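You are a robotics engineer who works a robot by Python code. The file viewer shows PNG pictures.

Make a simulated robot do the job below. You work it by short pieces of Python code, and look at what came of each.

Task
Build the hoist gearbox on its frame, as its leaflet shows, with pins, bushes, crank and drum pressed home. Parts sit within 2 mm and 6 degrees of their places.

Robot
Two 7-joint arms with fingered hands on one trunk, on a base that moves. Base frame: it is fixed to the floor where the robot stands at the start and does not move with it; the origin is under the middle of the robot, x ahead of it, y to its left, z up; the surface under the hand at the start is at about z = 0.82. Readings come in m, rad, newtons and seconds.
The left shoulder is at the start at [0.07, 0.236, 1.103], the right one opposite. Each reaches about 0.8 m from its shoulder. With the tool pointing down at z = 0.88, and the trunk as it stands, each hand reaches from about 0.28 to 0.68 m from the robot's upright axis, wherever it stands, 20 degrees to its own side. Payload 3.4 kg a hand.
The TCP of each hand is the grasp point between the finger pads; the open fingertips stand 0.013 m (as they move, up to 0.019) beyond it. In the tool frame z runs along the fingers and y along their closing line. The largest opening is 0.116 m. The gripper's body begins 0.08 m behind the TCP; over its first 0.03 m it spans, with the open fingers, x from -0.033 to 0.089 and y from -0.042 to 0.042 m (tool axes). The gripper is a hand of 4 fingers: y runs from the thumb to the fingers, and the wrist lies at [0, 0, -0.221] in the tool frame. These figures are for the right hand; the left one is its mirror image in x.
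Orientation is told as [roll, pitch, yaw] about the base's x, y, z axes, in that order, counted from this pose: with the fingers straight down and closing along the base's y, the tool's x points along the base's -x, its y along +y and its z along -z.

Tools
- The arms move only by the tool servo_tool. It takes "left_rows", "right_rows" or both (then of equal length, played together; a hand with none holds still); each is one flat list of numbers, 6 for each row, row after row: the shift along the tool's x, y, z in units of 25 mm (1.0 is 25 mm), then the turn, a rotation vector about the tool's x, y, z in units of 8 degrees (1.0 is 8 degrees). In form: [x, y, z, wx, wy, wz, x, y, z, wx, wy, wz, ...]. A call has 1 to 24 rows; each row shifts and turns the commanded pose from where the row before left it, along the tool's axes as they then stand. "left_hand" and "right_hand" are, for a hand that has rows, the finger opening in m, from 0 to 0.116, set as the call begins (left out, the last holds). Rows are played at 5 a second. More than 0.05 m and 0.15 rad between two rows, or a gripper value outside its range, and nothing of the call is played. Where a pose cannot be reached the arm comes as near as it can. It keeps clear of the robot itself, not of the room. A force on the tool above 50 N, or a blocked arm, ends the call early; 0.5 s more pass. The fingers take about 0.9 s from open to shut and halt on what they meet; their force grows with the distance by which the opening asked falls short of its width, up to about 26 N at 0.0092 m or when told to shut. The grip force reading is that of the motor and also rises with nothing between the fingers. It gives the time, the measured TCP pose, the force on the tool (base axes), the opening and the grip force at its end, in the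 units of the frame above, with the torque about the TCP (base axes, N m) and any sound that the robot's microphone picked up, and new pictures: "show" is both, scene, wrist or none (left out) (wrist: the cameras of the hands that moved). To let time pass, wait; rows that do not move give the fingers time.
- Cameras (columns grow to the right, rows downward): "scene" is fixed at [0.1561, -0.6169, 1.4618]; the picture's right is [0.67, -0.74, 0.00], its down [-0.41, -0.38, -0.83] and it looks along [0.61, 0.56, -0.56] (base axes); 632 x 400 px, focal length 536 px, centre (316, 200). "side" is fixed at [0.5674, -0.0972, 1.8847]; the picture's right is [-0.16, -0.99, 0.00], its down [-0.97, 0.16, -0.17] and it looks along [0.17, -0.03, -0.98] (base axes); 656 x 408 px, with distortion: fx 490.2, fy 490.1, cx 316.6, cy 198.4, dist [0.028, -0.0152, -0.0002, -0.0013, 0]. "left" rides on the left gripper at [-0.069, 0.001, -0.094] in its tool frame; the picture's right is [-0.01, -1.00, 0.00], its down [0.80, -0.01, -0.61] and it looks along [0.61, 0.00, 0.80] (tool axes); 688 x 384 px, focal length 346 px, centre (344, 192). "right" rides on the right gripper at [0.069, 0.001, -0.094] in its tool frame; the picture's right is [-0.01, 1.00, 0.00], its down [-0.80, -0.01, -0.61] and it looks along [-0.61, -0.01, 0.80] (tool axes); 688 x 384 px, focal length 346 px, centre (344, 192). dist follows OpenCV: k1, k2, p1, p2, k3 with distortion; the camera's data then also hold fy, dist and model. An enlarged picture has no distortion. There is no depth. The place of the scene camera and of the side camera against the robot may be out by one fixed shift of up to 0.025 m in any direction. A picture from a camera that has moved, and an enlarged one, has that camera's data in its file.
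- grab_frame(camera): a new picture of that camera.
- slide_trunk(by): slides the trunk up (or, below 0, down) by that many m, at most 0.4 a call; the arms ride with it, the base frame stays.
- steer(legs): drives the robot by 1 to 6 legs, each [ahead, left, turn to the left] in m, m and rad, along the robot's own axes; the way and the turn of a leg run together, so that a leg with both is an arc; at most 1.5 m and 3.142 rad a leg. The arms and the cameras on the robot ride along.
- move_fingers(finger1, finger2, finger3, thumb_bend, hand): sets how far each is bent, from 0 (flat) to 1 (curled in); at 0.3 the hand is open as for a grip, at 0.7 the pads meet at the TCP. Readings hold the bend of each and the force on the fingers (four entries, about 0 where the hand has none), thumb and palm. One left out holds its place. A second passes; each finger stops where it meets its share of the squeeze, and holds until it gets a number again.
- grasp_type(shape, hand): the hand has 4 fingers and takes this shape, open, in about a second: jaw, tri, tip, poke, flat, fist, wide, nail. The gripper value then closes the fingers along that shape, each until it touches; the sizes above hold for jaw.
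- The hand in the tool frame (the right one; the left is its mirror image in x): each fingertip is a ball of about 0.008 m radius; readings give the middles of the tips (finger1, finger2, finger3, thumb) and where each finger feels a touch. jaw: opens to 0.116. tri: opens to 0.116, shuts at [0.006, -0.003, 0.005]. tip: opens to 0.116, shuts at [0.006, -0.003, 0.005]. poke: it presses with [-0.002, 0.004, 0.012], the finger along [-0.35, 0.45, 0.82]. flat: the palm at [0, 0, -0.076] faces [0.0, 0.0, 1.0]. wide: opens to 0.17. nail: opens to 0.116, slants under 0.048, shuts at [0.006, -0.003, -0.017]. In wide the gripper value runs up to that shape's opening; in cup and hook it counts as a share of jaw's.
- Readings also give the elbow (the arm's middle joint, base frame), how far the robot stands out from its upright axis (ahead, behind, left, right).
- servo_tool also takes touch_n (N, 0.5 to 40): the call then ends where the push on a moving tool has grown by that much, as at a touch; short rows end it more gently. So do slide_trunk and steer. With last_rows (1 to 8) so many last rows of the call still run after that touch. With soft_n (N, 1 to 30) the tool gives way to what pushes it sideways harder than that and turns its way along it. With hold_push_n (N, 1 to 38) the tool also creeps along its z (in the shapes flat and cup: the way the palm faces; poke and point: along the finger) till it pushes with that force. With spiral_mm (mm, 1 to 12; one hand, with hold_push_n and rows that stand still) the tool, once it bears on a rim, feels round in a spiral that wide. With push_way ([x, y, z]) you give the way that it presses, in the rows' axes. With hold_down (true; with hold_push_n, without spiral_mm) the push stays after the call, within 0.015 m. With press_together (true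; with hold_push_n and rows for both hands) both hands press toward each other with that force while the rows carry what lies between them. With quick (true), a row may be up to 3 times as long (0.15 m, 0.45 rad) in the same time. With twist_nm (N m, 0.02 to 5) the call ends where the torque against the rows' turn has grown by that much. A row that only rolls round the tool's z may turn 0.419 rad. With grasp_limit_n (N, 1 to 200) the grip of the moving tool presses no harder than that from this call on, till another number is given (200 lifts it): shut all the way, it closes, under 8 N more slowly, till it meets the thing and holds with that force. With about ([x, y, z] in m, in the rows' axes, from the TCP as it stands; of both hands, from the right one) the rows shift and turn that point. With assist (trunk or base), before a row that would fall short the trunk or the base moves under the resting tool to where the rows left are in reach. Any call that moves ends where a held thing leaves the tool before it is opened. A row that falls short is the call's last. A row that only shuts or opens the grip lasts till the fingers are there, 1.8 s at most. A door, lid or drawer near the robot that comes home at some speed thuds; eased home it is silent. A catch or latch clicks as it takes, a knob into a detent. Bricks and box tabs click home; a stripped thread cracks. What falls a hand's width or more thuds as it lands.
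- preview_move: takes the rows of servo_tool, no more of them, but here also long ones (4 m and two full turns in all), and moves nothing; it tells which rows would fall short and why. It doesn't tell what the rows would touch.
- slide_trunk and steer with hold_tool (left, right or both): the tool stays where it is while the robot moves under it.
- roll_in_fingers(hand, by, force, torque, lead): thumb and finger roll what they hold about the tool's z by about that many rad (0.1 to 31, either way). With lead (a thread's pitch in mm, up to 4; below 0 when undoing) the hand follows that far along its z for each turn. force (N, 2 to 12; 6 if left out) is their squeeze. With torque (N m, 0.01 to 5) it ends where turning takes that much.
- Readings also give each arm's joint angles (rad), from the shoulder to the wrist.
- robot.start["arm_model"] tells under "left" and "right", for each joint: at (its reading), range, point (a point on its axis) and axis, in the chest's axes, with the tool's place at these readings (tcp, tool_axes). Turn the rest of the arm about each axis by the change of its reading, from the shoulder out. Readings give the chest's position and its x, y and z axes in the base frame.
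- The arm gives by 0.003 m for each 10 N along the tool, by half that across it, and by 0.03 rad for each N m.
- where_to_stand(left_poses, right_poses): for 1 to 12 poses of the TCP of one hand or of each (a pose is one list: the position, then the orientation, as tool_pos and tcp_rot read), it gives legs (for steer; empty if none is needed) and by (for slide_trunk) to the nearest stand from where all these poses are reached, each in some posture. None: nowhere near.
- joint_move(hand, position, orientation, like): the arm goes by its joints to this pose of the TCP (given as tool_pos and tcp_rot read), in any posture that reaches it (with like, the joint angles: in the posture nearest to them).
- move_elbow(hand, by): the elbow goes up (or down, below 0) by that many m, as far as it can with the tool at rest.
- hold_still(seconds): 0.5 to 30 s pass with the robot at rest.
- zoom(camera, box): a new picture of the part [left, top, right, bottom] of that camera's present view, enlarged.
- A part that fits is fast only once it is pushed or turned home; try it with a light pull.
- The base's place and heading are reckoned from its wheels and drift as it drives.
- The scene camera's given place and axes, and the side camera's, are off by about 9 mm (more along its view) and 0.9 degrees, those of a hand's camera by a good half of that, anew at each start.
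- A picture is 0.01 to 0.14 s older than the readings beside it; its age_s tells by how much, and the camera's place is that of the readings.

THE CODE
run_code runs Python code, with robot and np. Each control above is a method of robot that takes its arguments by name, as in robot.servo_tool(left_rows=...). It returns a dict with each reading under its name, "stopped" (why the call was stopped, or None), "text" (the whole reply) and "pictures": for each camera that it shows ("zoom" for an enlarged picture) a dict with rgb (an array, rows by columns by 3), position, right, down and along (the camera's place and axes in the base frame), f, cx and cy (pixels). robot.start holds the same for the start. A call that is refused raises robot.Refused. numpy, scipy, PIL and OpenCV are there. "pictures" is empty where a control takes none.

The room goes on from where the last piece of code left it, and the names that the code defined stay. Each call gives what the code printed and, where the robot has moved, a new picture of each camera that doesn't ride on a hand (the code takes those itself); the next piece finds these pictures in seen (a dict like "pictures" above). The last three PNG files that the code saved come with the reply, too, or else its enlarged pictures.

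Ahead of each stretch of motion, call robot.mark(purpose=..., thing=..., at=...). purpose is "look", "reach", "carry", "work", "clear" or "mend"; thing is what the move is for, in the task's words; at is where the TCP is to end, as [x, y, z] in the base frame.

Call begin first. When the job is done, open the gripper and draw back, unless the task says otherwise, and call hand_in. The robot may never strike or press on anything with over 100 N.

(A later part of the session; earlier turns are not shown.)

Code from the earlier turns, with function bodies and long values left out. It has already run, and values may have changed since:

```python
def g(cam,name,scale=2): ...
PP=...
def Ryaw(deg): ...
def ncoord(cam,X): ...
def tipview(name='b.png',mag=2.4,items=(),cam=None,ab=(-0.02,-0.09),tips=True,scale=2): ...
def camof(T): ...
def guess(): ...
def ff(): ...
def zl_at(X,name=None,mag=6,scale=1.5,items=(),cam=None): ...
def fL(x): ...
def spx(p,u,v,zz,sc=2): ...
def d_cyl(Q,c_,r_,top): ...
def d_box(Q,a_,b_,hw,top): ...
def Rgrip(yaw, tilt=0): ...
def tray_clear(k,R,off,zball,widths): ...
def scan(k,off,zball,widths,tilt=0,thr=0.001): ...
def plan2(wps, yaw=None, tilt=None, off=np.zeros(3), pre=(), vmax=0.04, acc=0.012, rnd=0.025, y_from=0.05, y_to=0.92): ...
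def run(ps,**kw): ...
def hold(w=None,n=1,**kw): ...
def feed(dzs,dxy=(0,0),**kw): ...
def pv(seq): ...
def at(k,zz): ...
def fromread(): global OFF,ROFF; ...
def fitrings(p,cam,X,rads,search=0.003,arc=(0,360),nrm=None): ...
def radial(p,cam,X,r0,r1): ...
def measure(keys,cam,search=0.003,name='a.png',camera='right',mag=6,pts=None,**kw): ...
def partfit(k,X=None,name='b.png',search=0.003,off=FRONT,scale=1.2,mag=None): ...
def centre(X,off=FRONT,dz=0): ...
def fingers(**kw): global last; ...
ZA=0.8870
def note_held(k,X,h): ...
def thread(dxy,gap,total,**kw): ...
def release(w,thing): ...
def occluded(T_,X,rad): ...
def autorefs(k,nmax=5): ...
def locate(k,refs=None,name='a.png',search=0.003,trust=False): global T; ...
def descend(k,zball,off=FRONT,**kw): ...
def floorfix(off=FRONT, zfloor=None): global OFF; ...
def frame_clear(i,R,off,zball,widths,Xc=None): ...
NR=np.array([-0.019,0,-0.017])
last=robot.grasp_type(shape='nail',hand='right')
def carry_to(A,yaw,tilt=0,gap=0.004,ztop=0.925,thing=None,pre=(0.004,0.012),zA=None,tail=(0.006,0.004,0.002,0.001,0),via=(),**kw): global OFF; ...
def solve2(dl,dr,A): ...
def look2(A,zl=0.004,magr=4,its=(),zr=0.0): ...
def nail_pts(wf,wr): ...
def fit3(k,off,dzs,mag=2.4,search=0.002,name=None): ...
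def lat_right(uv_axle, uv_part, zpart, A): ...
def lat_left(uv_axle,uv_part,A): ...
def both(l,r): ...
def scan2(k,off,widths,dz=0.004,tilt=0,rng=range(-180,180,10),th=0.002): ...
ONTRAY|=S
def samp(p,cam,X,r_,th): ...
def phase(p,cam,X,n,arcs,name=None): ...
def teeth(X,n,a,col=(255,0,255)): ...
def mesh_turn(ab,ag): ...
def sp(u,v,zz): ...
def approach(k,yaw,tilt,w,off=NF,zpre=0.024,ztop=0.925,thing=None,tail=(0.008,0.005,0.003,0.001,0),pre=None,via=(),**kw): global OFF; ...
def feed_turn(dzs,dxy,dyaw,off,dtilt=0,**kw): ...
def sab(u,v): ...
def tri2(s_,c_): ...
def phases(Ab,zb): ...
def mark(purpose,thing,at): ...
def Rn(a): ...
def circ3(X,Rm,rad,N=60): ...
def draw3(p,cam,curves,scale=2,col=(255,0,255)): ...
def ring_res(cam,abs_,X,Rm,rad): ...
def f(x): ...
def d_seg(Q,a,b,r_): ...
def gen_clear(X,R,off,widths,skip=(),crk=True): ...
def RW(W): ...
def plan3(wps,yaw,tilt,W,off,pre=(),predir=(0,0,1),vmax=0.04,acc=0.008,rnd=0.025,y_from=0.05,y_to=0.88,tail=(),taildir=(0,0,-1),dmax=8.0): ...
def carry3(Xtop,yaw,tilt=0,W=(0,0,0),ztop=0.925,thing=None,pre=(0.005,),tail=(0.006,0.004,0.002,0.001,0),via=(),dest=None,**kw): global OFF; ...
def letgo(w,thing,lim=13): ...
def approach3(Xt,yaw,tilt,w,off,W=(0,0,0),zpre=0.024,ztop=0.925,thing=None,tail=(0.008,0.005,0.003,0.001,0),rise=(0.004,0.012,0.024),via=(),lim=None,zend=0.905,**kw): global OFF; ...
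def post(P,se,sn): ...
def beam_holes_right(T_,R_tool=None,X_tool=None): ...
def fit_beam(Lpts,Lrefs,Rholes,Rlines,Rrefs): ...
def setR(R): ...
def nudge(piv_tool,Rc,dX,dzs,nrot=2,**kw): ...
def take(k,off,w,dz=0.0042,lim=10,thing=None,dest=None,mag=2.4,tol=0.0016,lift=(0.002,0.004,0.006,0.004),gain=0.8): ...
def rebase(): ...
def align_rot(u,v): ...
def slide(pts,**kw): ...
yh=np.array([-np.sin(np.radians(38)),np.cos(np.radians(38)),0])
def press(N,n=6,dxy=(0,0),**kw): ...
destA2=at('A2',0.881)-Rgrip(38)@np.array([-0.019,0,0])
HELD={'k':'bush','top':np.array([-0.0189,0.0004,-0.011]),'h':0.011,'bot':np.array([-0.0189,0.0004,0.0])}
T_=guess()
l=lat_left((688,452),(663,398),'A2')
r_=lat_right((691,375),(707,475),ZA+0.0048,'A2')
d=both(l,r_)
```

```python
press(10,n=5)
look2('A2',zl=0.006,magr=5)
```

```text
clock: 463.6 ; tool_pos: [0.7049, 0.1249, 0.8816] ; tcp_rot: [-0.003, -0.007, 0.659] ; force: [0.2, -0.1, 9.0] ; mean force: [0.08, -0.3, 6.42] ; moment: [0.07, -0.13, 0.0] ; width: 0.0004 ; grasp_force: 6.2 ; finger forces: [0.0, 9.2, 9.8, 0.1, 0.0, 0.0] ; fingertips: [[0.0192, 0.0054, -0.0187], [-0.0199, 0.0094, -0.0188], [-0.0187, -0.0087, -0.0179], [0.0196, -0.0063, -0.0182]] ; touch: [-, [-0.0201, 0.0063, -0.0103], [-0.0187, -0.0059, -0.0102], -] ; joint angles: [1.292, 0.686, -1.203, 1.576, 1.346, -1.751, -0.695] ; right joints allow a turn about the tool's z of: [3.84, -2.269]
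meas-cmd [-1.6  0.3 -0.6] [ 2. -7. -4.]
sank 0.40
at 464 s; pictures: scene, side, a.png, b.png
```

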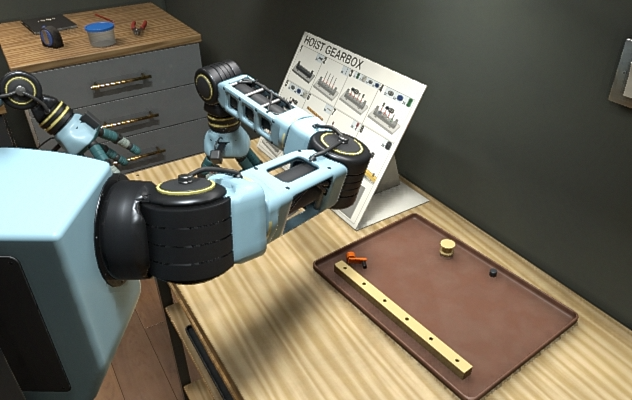

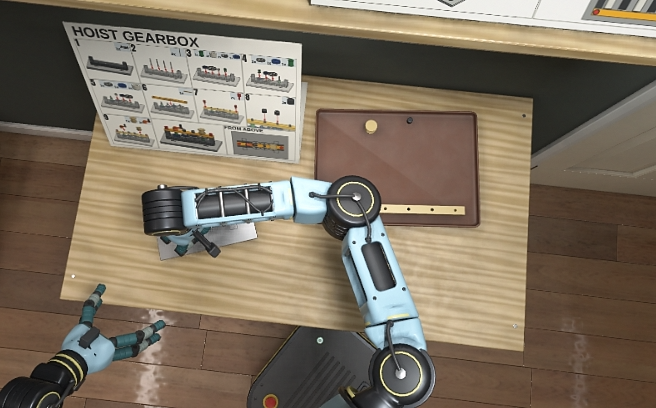

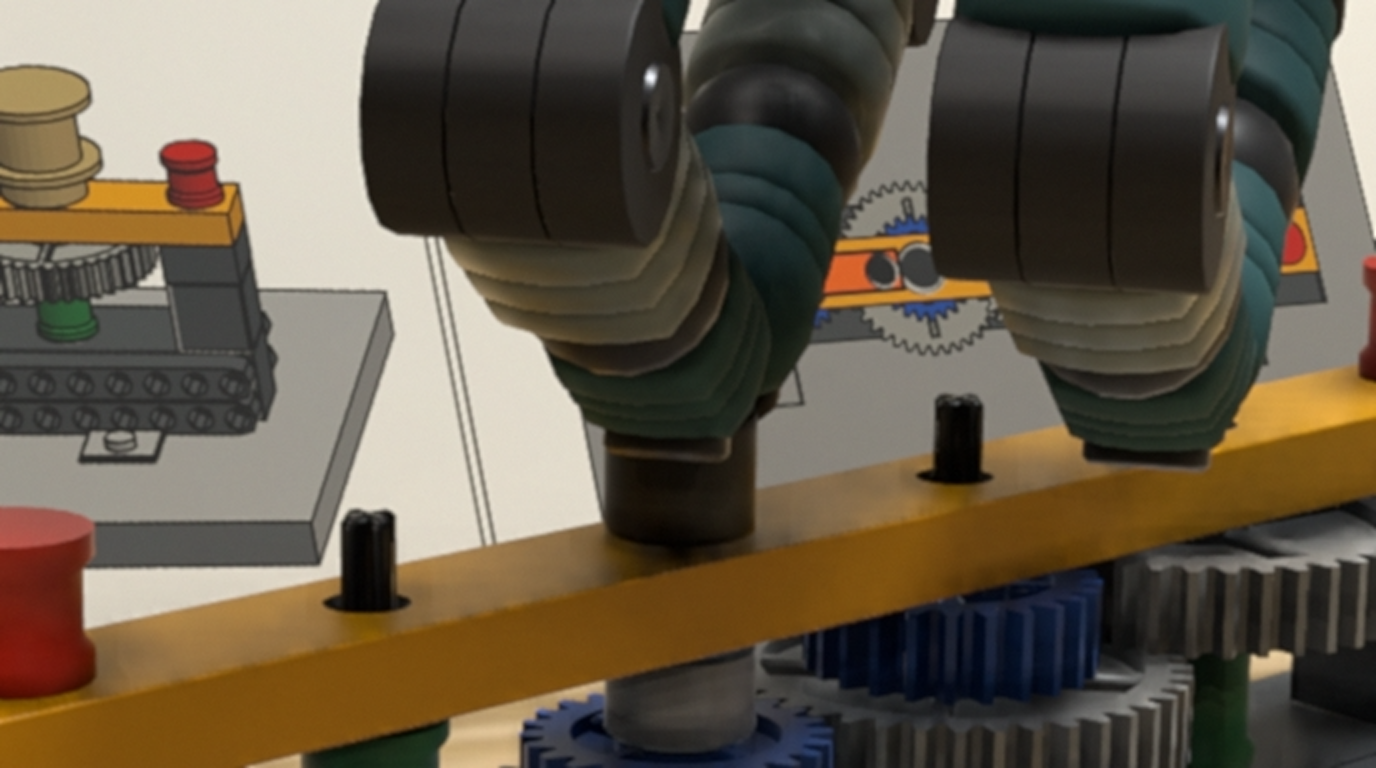

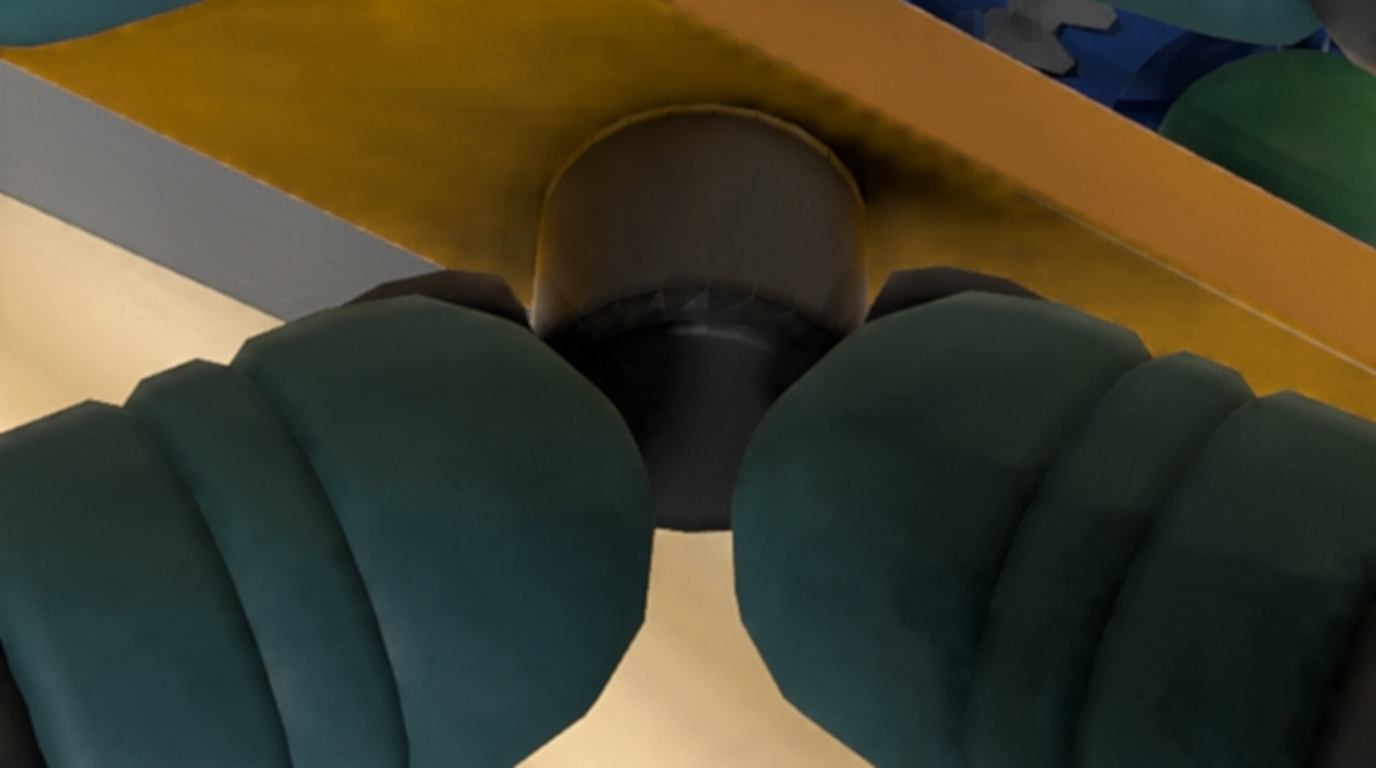

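```python
feed([-0.0025,-0.002,-0.0013,0,0])
look2('A2',zl=0.006,magr=5)
```

```text
clock: 464.7 ; tool_pos: [0.7039, 0.1251, 0.883] ; tcp_rot: [-0.004, -0.001, 0.657] ; force: [-0.3, 0.2, -1.1] ; mean force: [0.14, 0.22, -0.3] ; moment: [0.01, 0.02, 0.01] ; width: 0.0004 ; grasp_force: 6.1 ; finger forces: [0.0, 5.4, 5.5, 0.1, 0.1, 0.0] ; fingertips: [[0.0192, 0.0054, -0.0187], [-0.0195, 0.0085, -0.0171], [-0.019, -0.009, -0.0164], [0.0196, -0.0063, -0.0182]] ; touch: [-, [-0.021, 0.0059, -0.009], [-0.0187, -0.0058, -0.0091], -] ; joint angles: [1.295, 0.686, -1.201, 1.578, 1.351, -1.761, -0.693] ; right joints allow a turn about the tool's z of: [3.665, -2.269]
meas-cmd [-2.6  0.5 -4.6] [-3. -3. -6.]
at 465 s; pictures: scene, side, a.png, b.png
```

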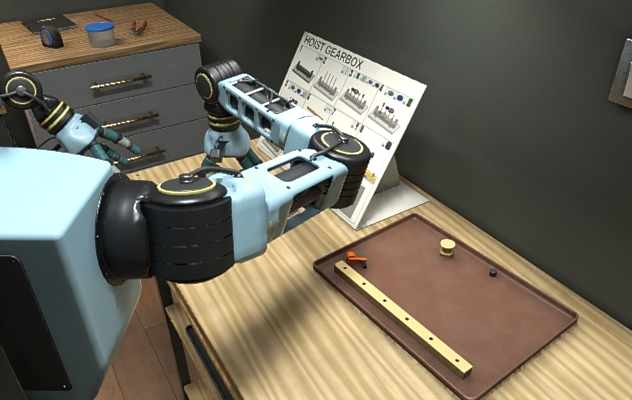

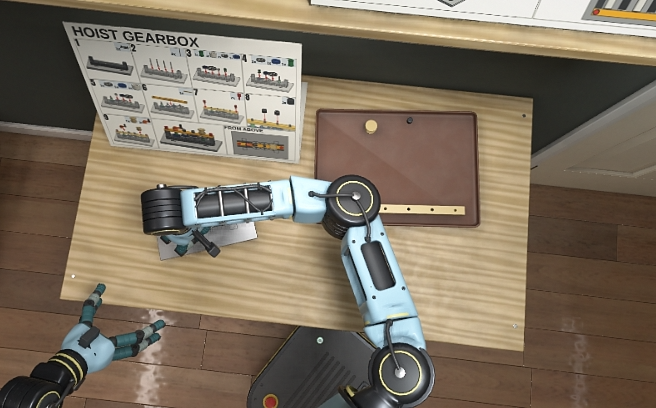

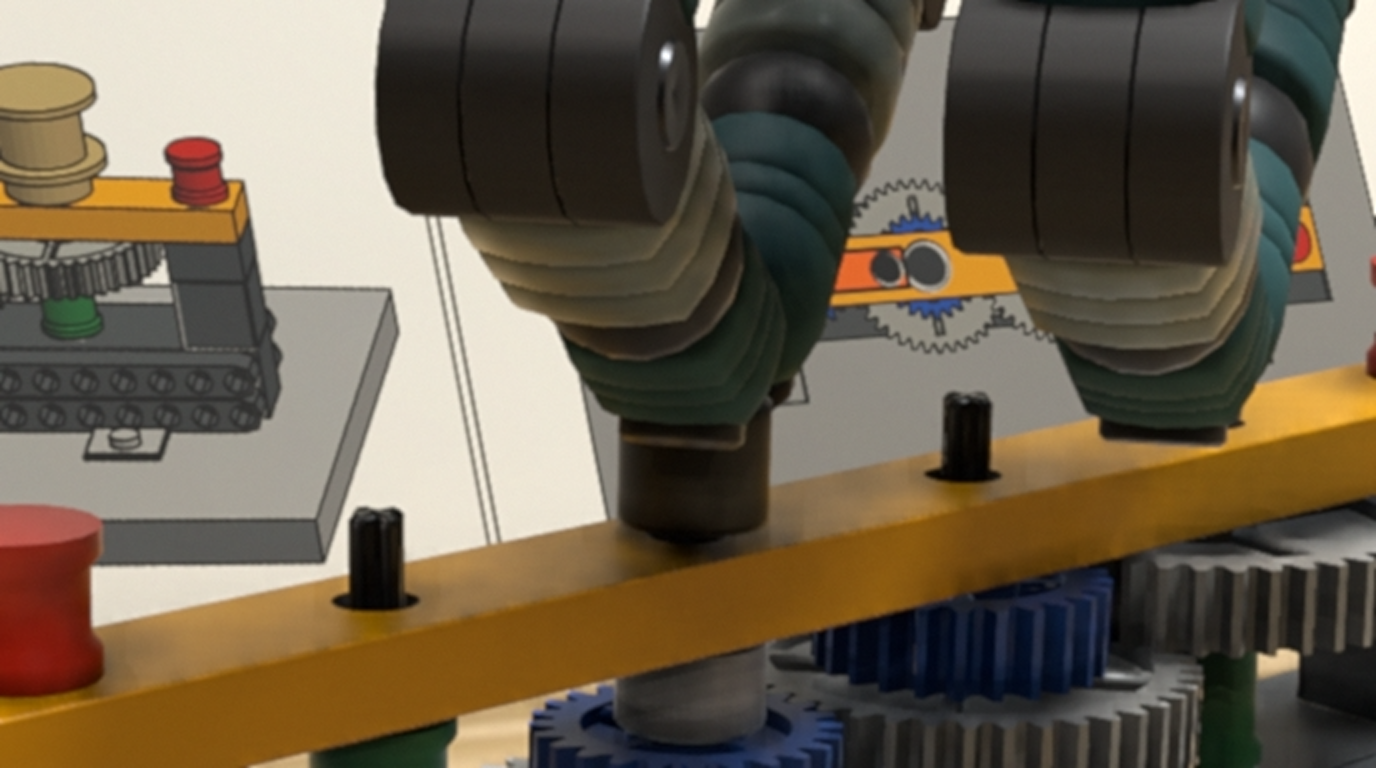

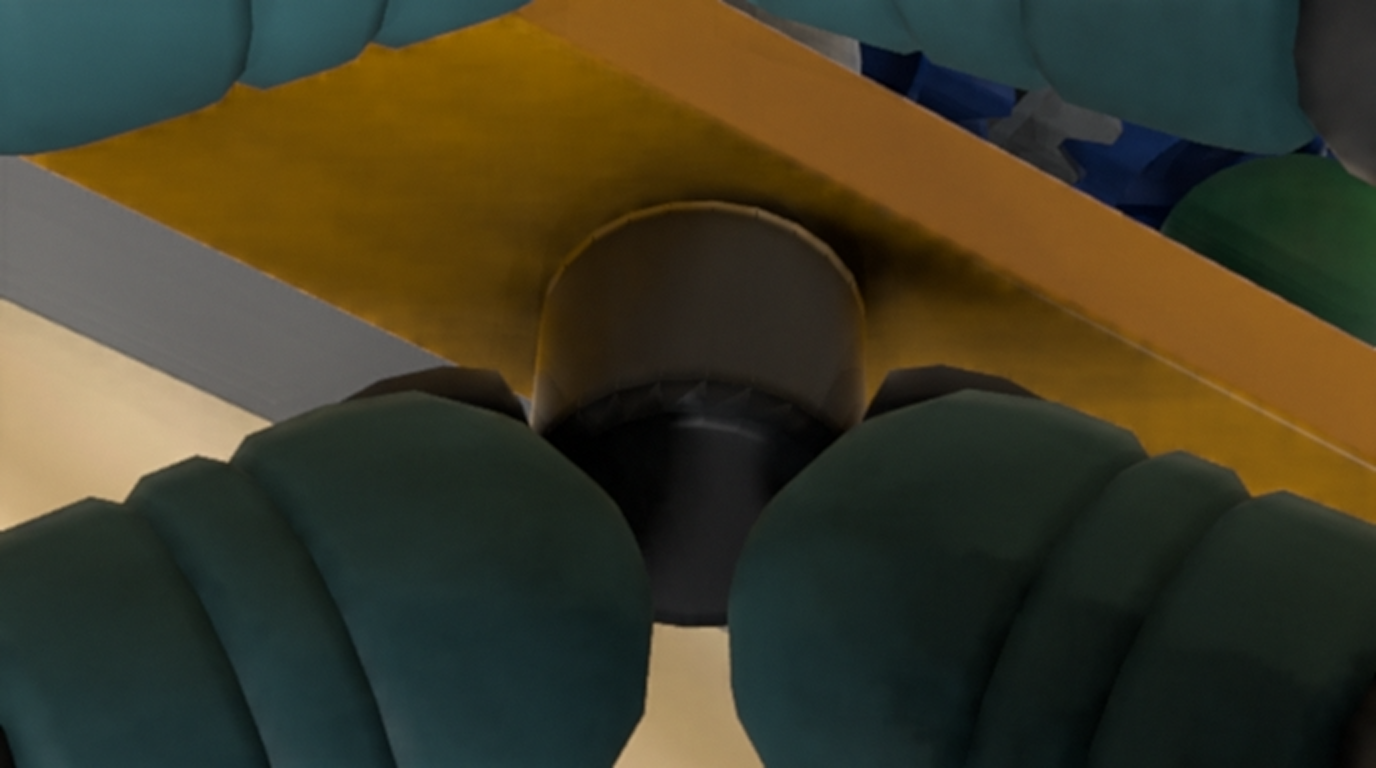

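```python
feed([-0.0013,0,0])
look2('A2',zl=0.0,magr=5)
```

```text
clock: 465.4 ; tool_pos: [0.7031, 0.1249, 0.8828] ; tcp_rot: [-0.004, 0.001, 0.658] ; force: [-0.5, 0.5, -1.0] ; mean force: [-0.2, 0.5, -0.9] ; moment: [-0.04, 0.01, 0.03] ; width: 0.0004 ; grasp_force: 5.3 ; finger forces: [0.0, 5.2, 5.0, 0.0, 0.1, 0.0] ; fingertips: [[0.0192, 0.0054, -0.0187], [-0.0195, 0.0085, -0.0171], [-0.019, -0.009, -0.0164], [0.0196, -0.0063, -0.0182]] ; touch: [-, [-0.0196, 0.0057, -0.0091], [-0.0184, -0.0064, -0.0086], -] ; joint angles: [1.297, 0.686, -1.199, 1.576, 1.353, -1.763, -0.693] ; right joints allow a turn about the tool's z of: [3.665, -2.269]
meas-cmd [-3.4  0.3 -6.1] [-4. -2. -5.]
at 466 s; pictures: scene, side, a.png, b.png
```

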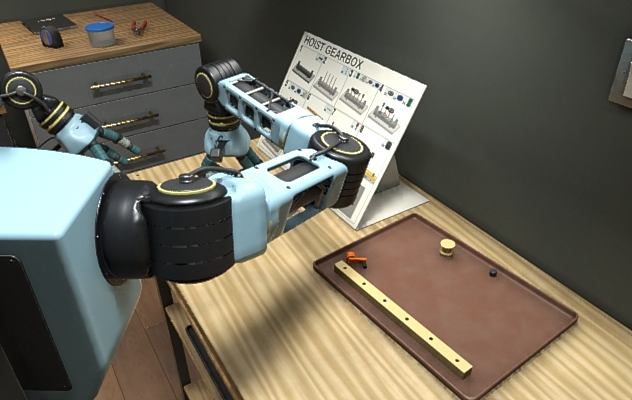

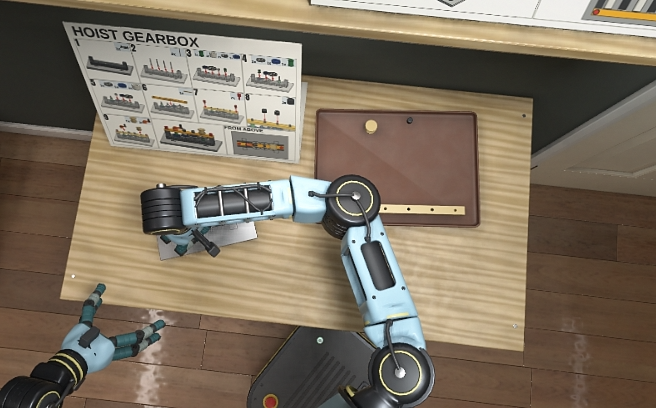

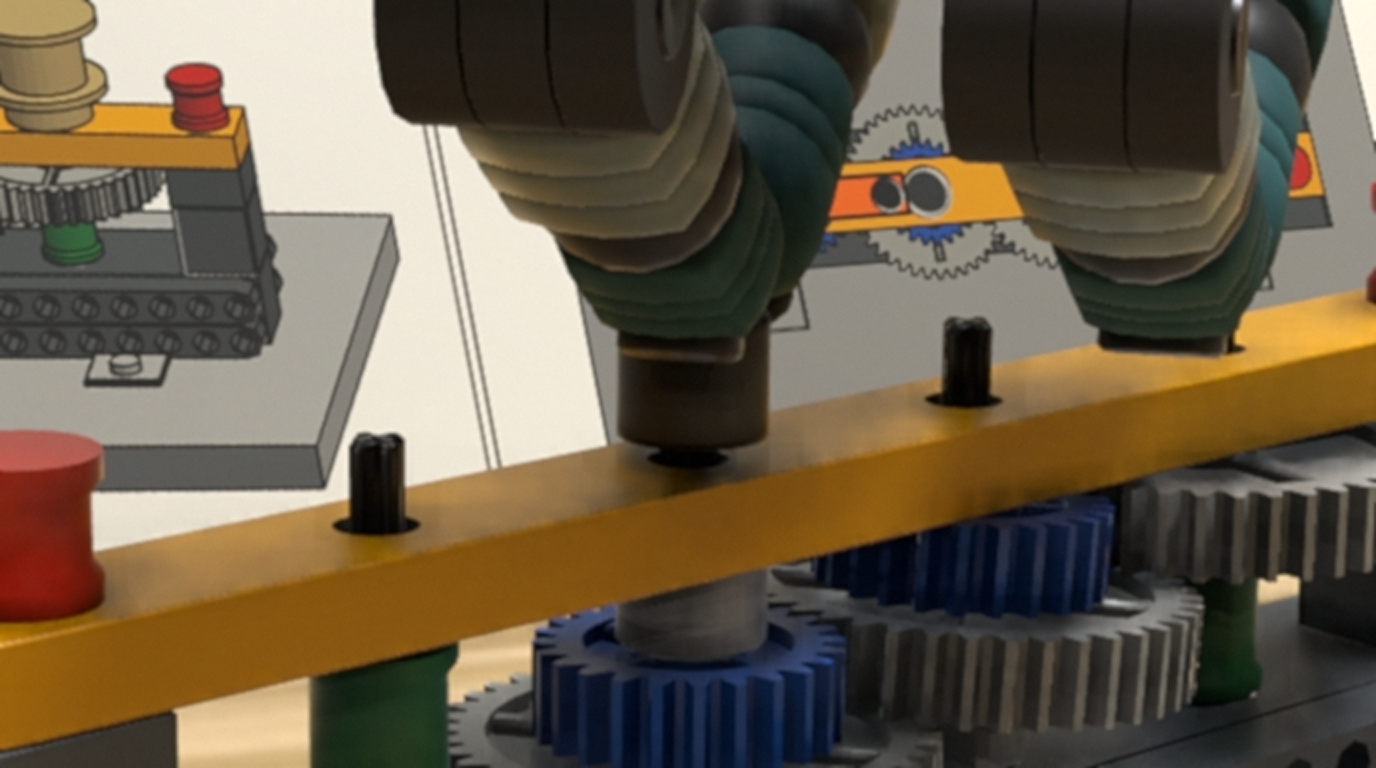

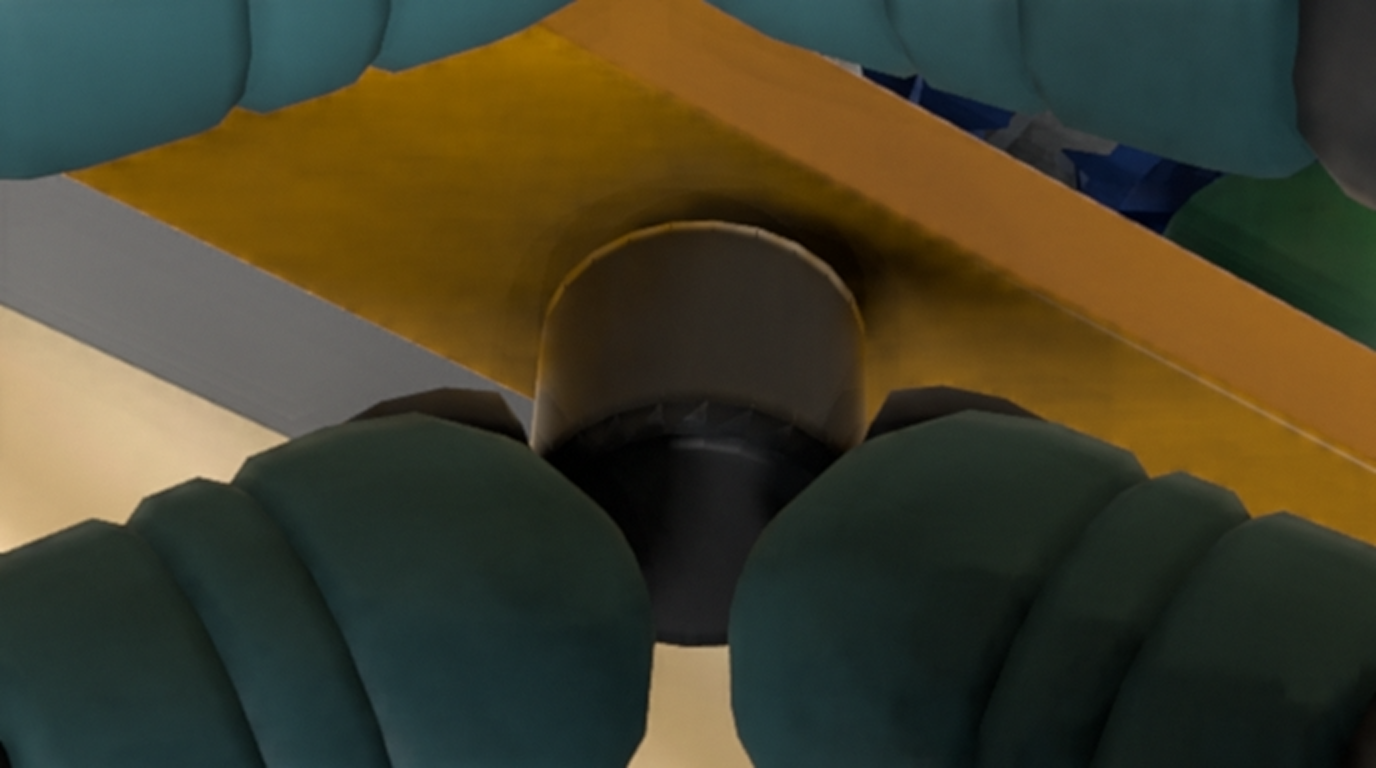

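```python
feed([0.0015,0.0015,0.001,0],dxy=(0.0003,0.0002))
zl_at(PP['A2']-[0,0,0.012],'c.png',5,2)
if letgo(0.0105,'black bush'):
    rebase()
    OFFT=np.array([-0.0045,-0.0012,-0.0034])
    approach3(PP['bushB'],0,0,0.0105,NR,thing='black bush',ztop=0.935,via=[(0.765,-0.15)],zend=0.89)
    X2=partfit('bushB',off=NR,search=0.005,mag=5,scale=2); g('right','a.png',2)
```

```text
clock: 466.4 ; tool_pos: [0.7046, 0.1246, 0.8823] ; tcp_rot: [-0.004, -0.003, 0.658] ; force: [-0.3, 0.7, 2.3] ; moment: [0.06, -0.05, -0.04] ; width: 0.0004 ; grasp_force: 6.1 ; finger forces: [0.0, 6.6, 6.6, 0.0, 0.0, 0.0] ; fingertips: [[0.0192, 0.0054, -0.0187], [-0.0195, 0.0085, -0.0171], [-0.019, -0.009, -0.0164], [0.0196, -0.0063, -0.0182]] ; touch: [-, [-0.0199, 0.0061, -0.0086], [-0.0187, -0.005, -0.009], -] ; joint angles: [1.293, 0.686, -1.201, 1.576, 1.349, -1.758, -0.695] ; right joints allow a turn about the tool's z of: [3.665, -2.269]
meas-cmd [-2.2 -0.2 -2.6] [-1. -5. -5.]
meas-cmd [-1.8  0.7 -5.3] [-3. -3. -6.]
released True [0.0, 0.0, 0.0, 0.0, 0.0, 0.1] 0.0114
meas-cmd [-1.8  0.7 -3.4]
25 rows
meas-cmd [-4.2 -0.8 -3.5] [ 3.  2. -3.]
OFF [-4.04 -0.57 -3.44] [1.056, 1.775, -1.321, 1.381, 1.723, -1.339, -1.262]
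part top rel. pinch (to cam, y, down) [-1.19  0.92 23.93] sc 4.1
at 473 s; pictures: scene, side, c.png, b.png, a.png
```

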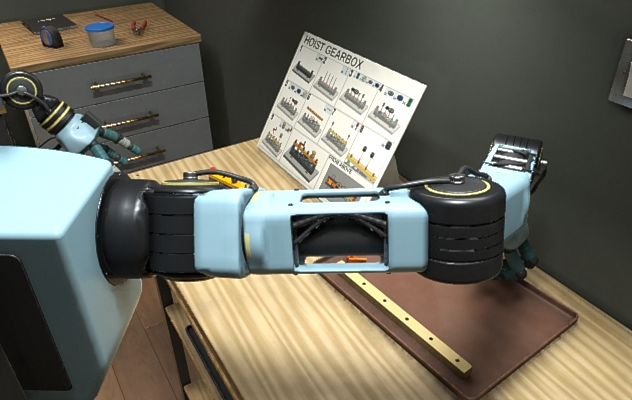

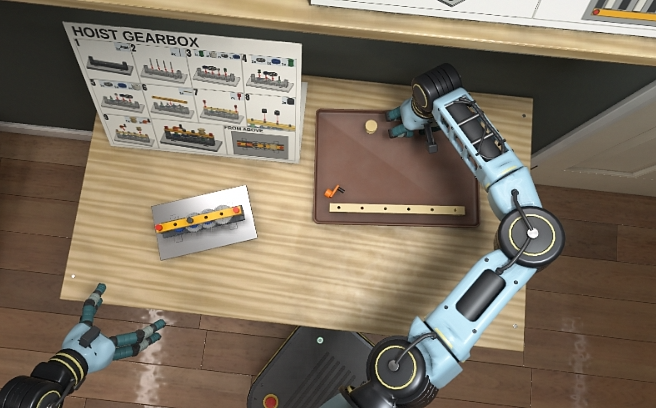

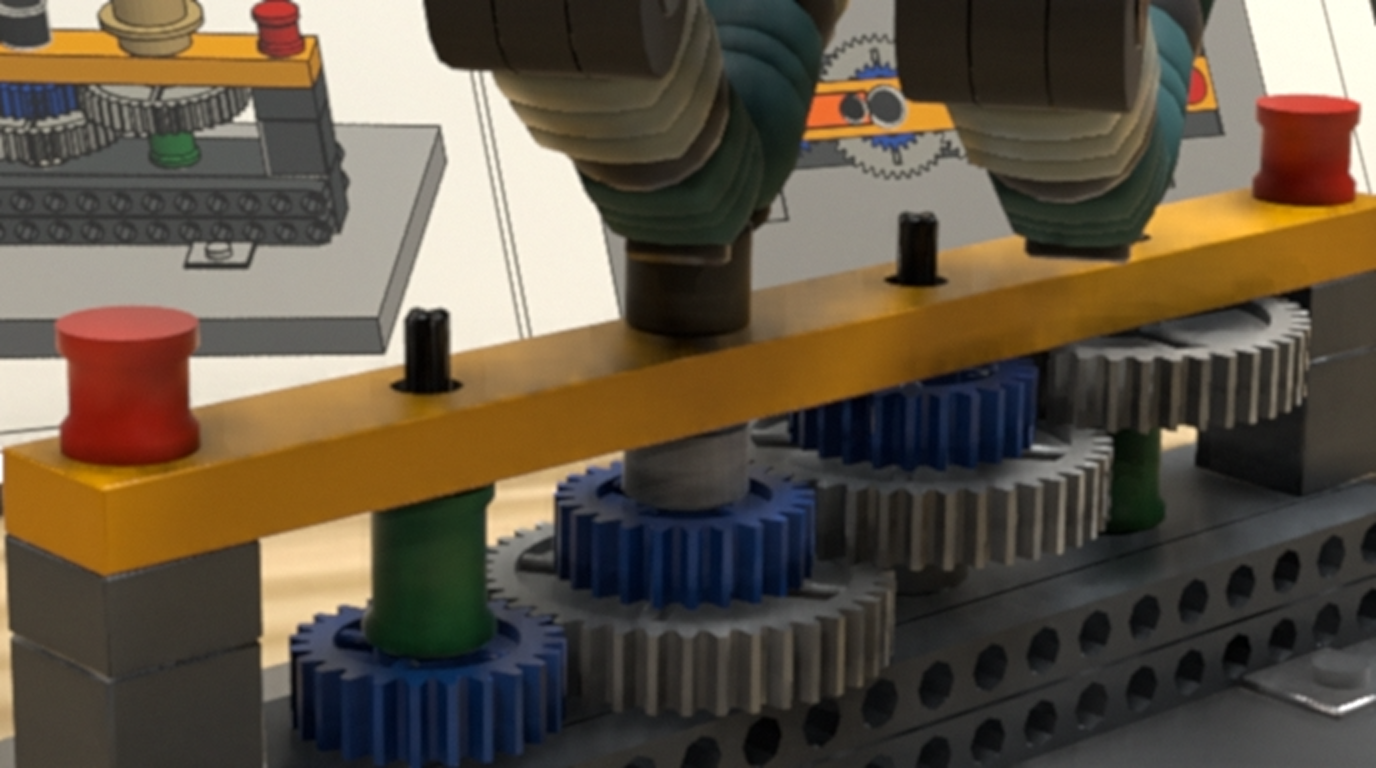

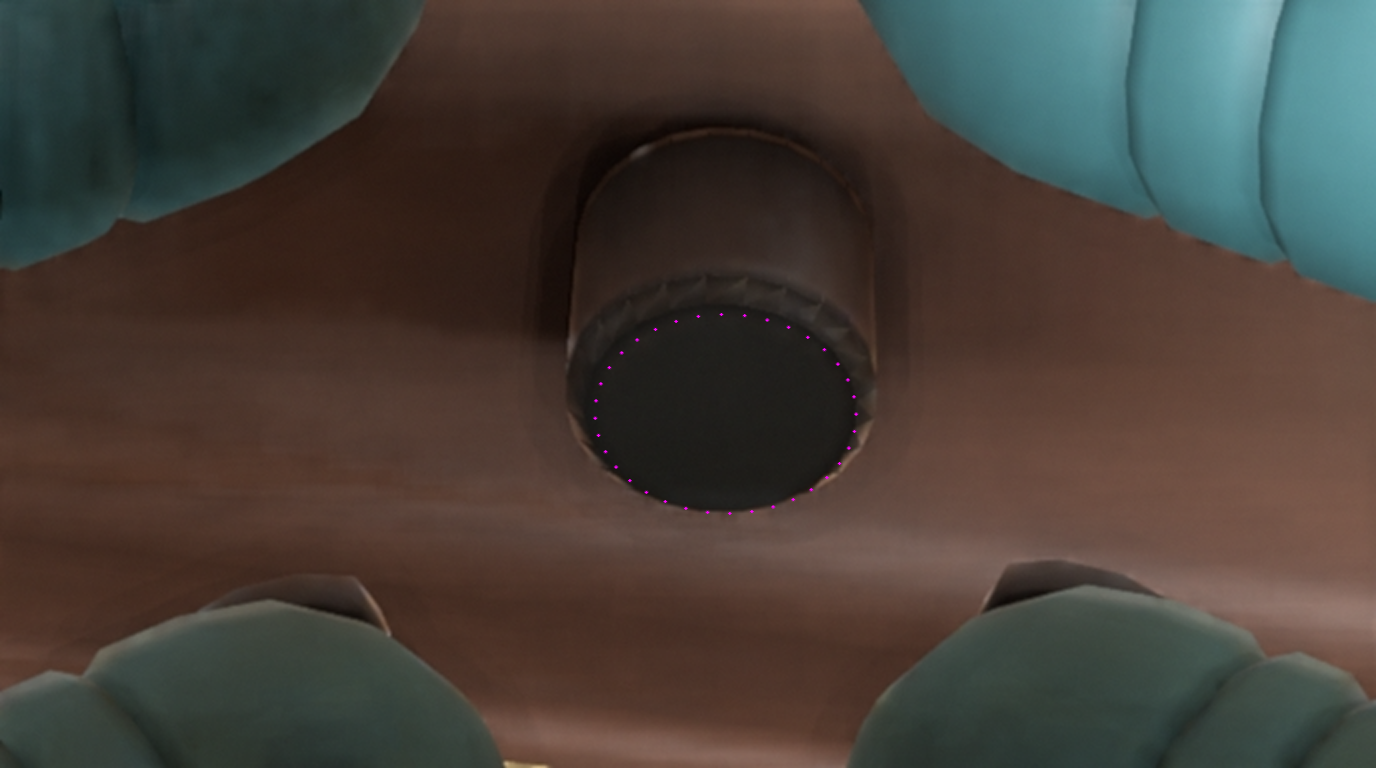

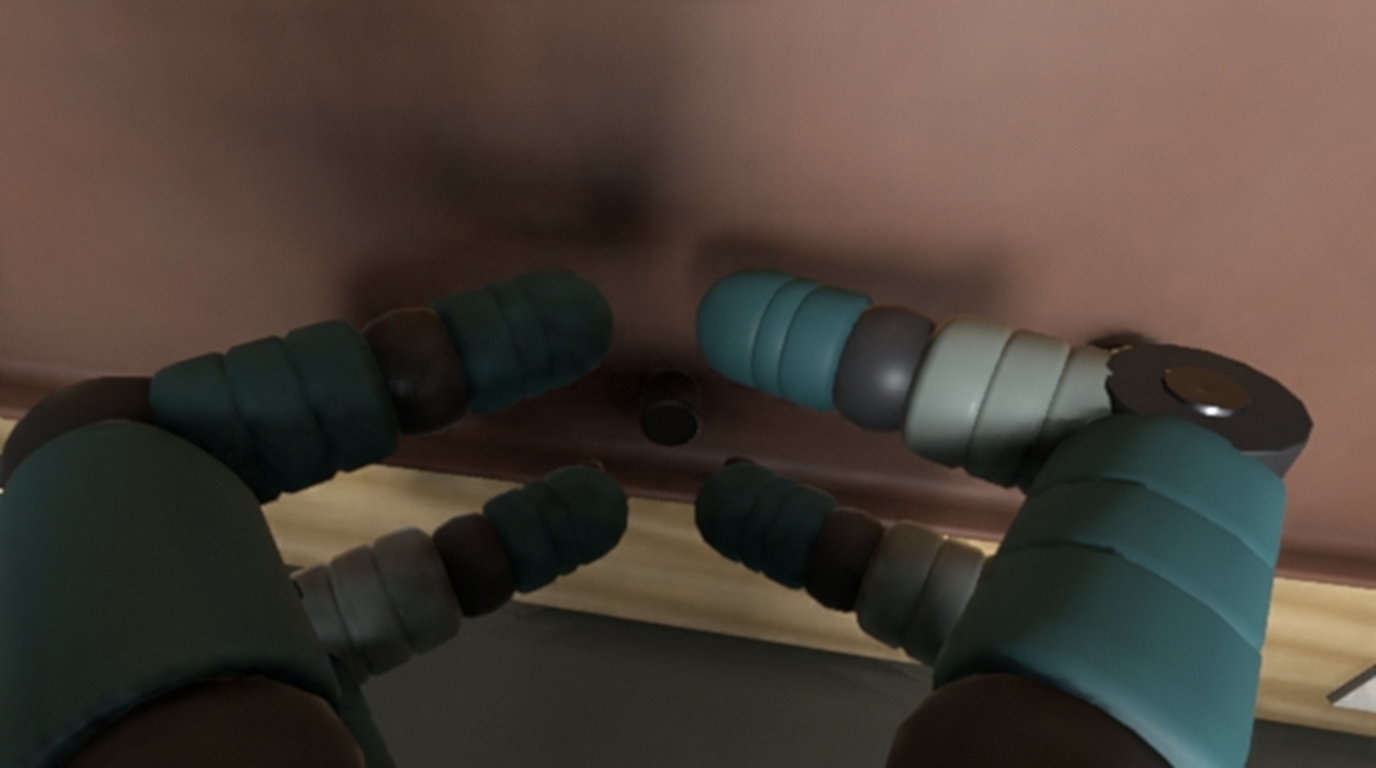

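```python
PP['bushB']=X2+Ryaw(0)@np.array([0.0002,-0.0001,0])
descend('bushB',PP['bushB'][2]+0.0045,NR,quiet=True)
X2=partfit('bushB',off=NR,search=0.002,mag=6,scale=2); print(ff(),last['right_force'])
```

```text
move [  0.99   0.82 -19.43]
meas-cmd [-4.4 -1.4 -3.1] [ 3.  2. -3.]
part top rel. pinch (to cam, y, down) [ 0.61 -0.11  4.5 ] sc 4.3
[0.0, 0.0, 0.0, 0.1, 0.0, 0.0] [0.3, 0.3, 0.2]
at 475 s; pictures: scene, side, b.png
```

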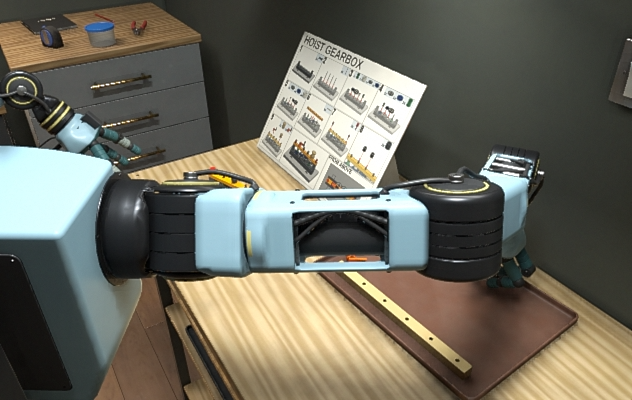

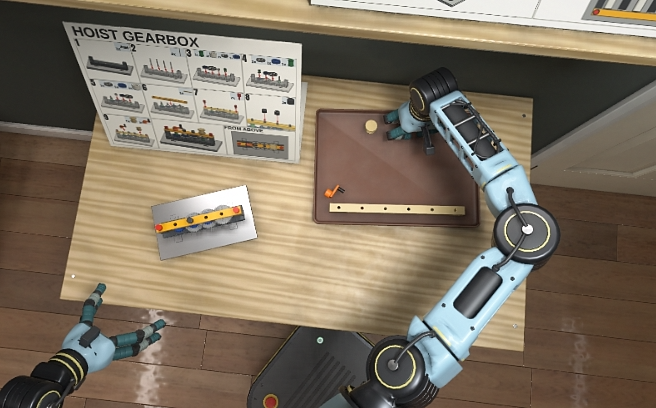

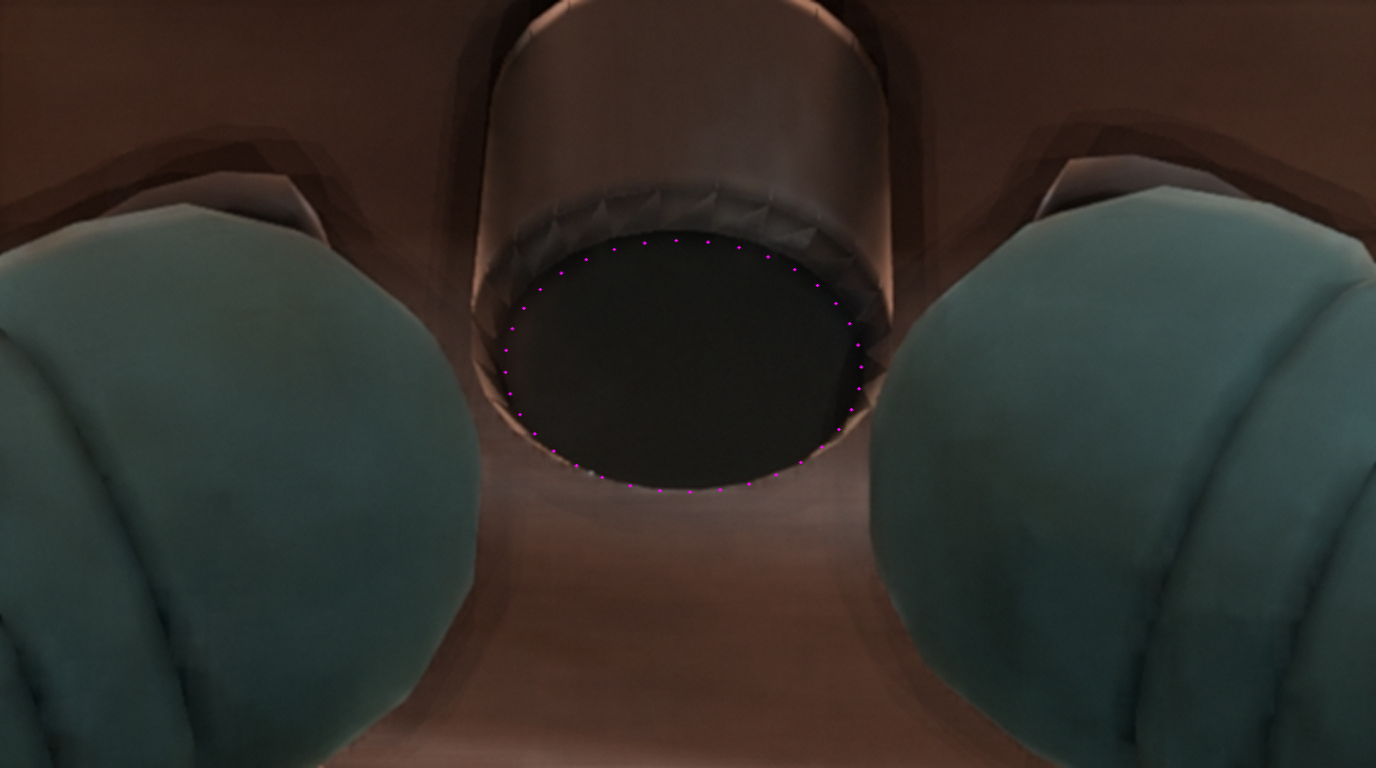

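```python
T_=guess(); v=(X2-(T_[0]+T_[1]@NR))[:2]
feed([0,0,0,0],dxy=0.7*v,hand=0.0,grasp_limit_n=6)
destA3=at('A3',0.882)-Rgrip(38)@np.array([-0.019,0,0])
mark('carry','black bush',destA3)
feed([-0.002,-0.004,-0.006,-0.006])
if min(ff()[1:3])>3:
    tipview('c.png',mag=4.5,ab=ncoord(camof(guess()),guess()[0]+guess()[1]@np.array([-0.019,0,-0.011]))[0],tips=False)
    ONTRAY.discard('bushB')
    OFFF=np.array([-0.0003,0.0003,-0.003])
    carry3(at('A3',ZA+0.011+0.004),38,ztop=0.93,thing='black bush',via=[(0.76,-0.15)],dest=destA3,pre=(0.008,))
    look2('A3',zl=0.006,magr=5)
```

```text
clock: 476.2 ; tool_pos: [0.8495, -0.362, 0.8244] ; tcp_rot: [0.002, -0.001, -0.004] ; force: [-0.1, 0.0, 3.8] ; mean force: [0.22, 0.23, 2.6] ; moment: [-0.01, -0.07, 0.01] ; width: 0.0002 ; grasp_force: 6.0 ; finger forces: [0.0, 6.5, 6.3, 0.0, 0.0, 0.0] ; fingertips: [[0.0193, 0.006, -0.0192], [-0.0194, 0.0083, -0.0182], [-0.0191, -0.0098, -0.0183], [0.019, -0.0055, -0.0174]] ; touch: [-, [-0.0187, 0.0064, -0.0095], [-0.0193, -0.0073, -0.009], -] ; joint angles: [1.037, 1.756, -1.353, 1.363, 1.733, -1.285, -1.265] ; right joints allow a turn about the tool's z of: [4.189, -1.745]
meas-cmd [-4.4 -1.2 -0.3] [ 2. -1. -4.]
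clock: 477.5 ; tool_pos: [0.8499, -0.363, 0.8389] ; tcp_rot: [0.002, 0.001, -0.004] ; force: [0.8, 1.3, 0.6] ; moment: [0.04, -0.01, 0.01] ; width: 0.0 ; grasp_force: 5.9 ; finger forces: [0.1, 4.8, 4.7, 0.1, 0.0, 0.0] ; fingertips: [[0.0193, 0.006, -0.0192], [-0.0188, 0.0094, -0.0168], [-0.0186, -0.01, -0.0172], [0.019, -0.0055, -0.0174]] ; touch: [-, [-0.0175, 0.0053, -0.0086], [-0.0185, -0.0072, -0.0098], -] ; joint angles: [1.047, 1.772, -1.318, 1.379, 1.724, -1.333, -1.26] ; right joints allow a turn about the tool's z of: [4.189, -1.745]
meas-cmd [-4.  -2.2 -3.8] [ 2.  1. -4.]
24 rows
clock: 482.4 ; tool_pos: [0.7071, 0.0927, 0.8917] ; tcp_rot: [-0.003, -0.002, 0.653] ; force: [0.1, -0.7, -0.6] ; moment: [-0.02, 0.01, 0.02] ; width: 0.0 ; grasp_force: 5.8 ; finger forces: [0.0, 4.3, 4.3, 0.1, 0.1, 0.1] ; fingertips: [[0.0193, 0.006, -0.0192], [-0.0191, 0.0079, -0.0178], [-0.0186, -0.01, -0.0172], [0.019, -0.0055, -0.0174]] ; touch: [-, [-0.0183, 0.0049, -0.0089], [-0.0191, -0.007, -0.0091], -] ; joint angles: [1.267, 0.791, -1.15, 1.684, 1.374, -1.791, -0.693] ; right joints allow a turn about the tool's z of: [3.665, -2.269]
meas-cmd [-1.5 -0.2 -2.3] [ -1.  -3. -10.]
OFF [-0.82  0.28 -2.53]
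at 482 s; pictures: scene, side, c.png, a.png, b.png
```

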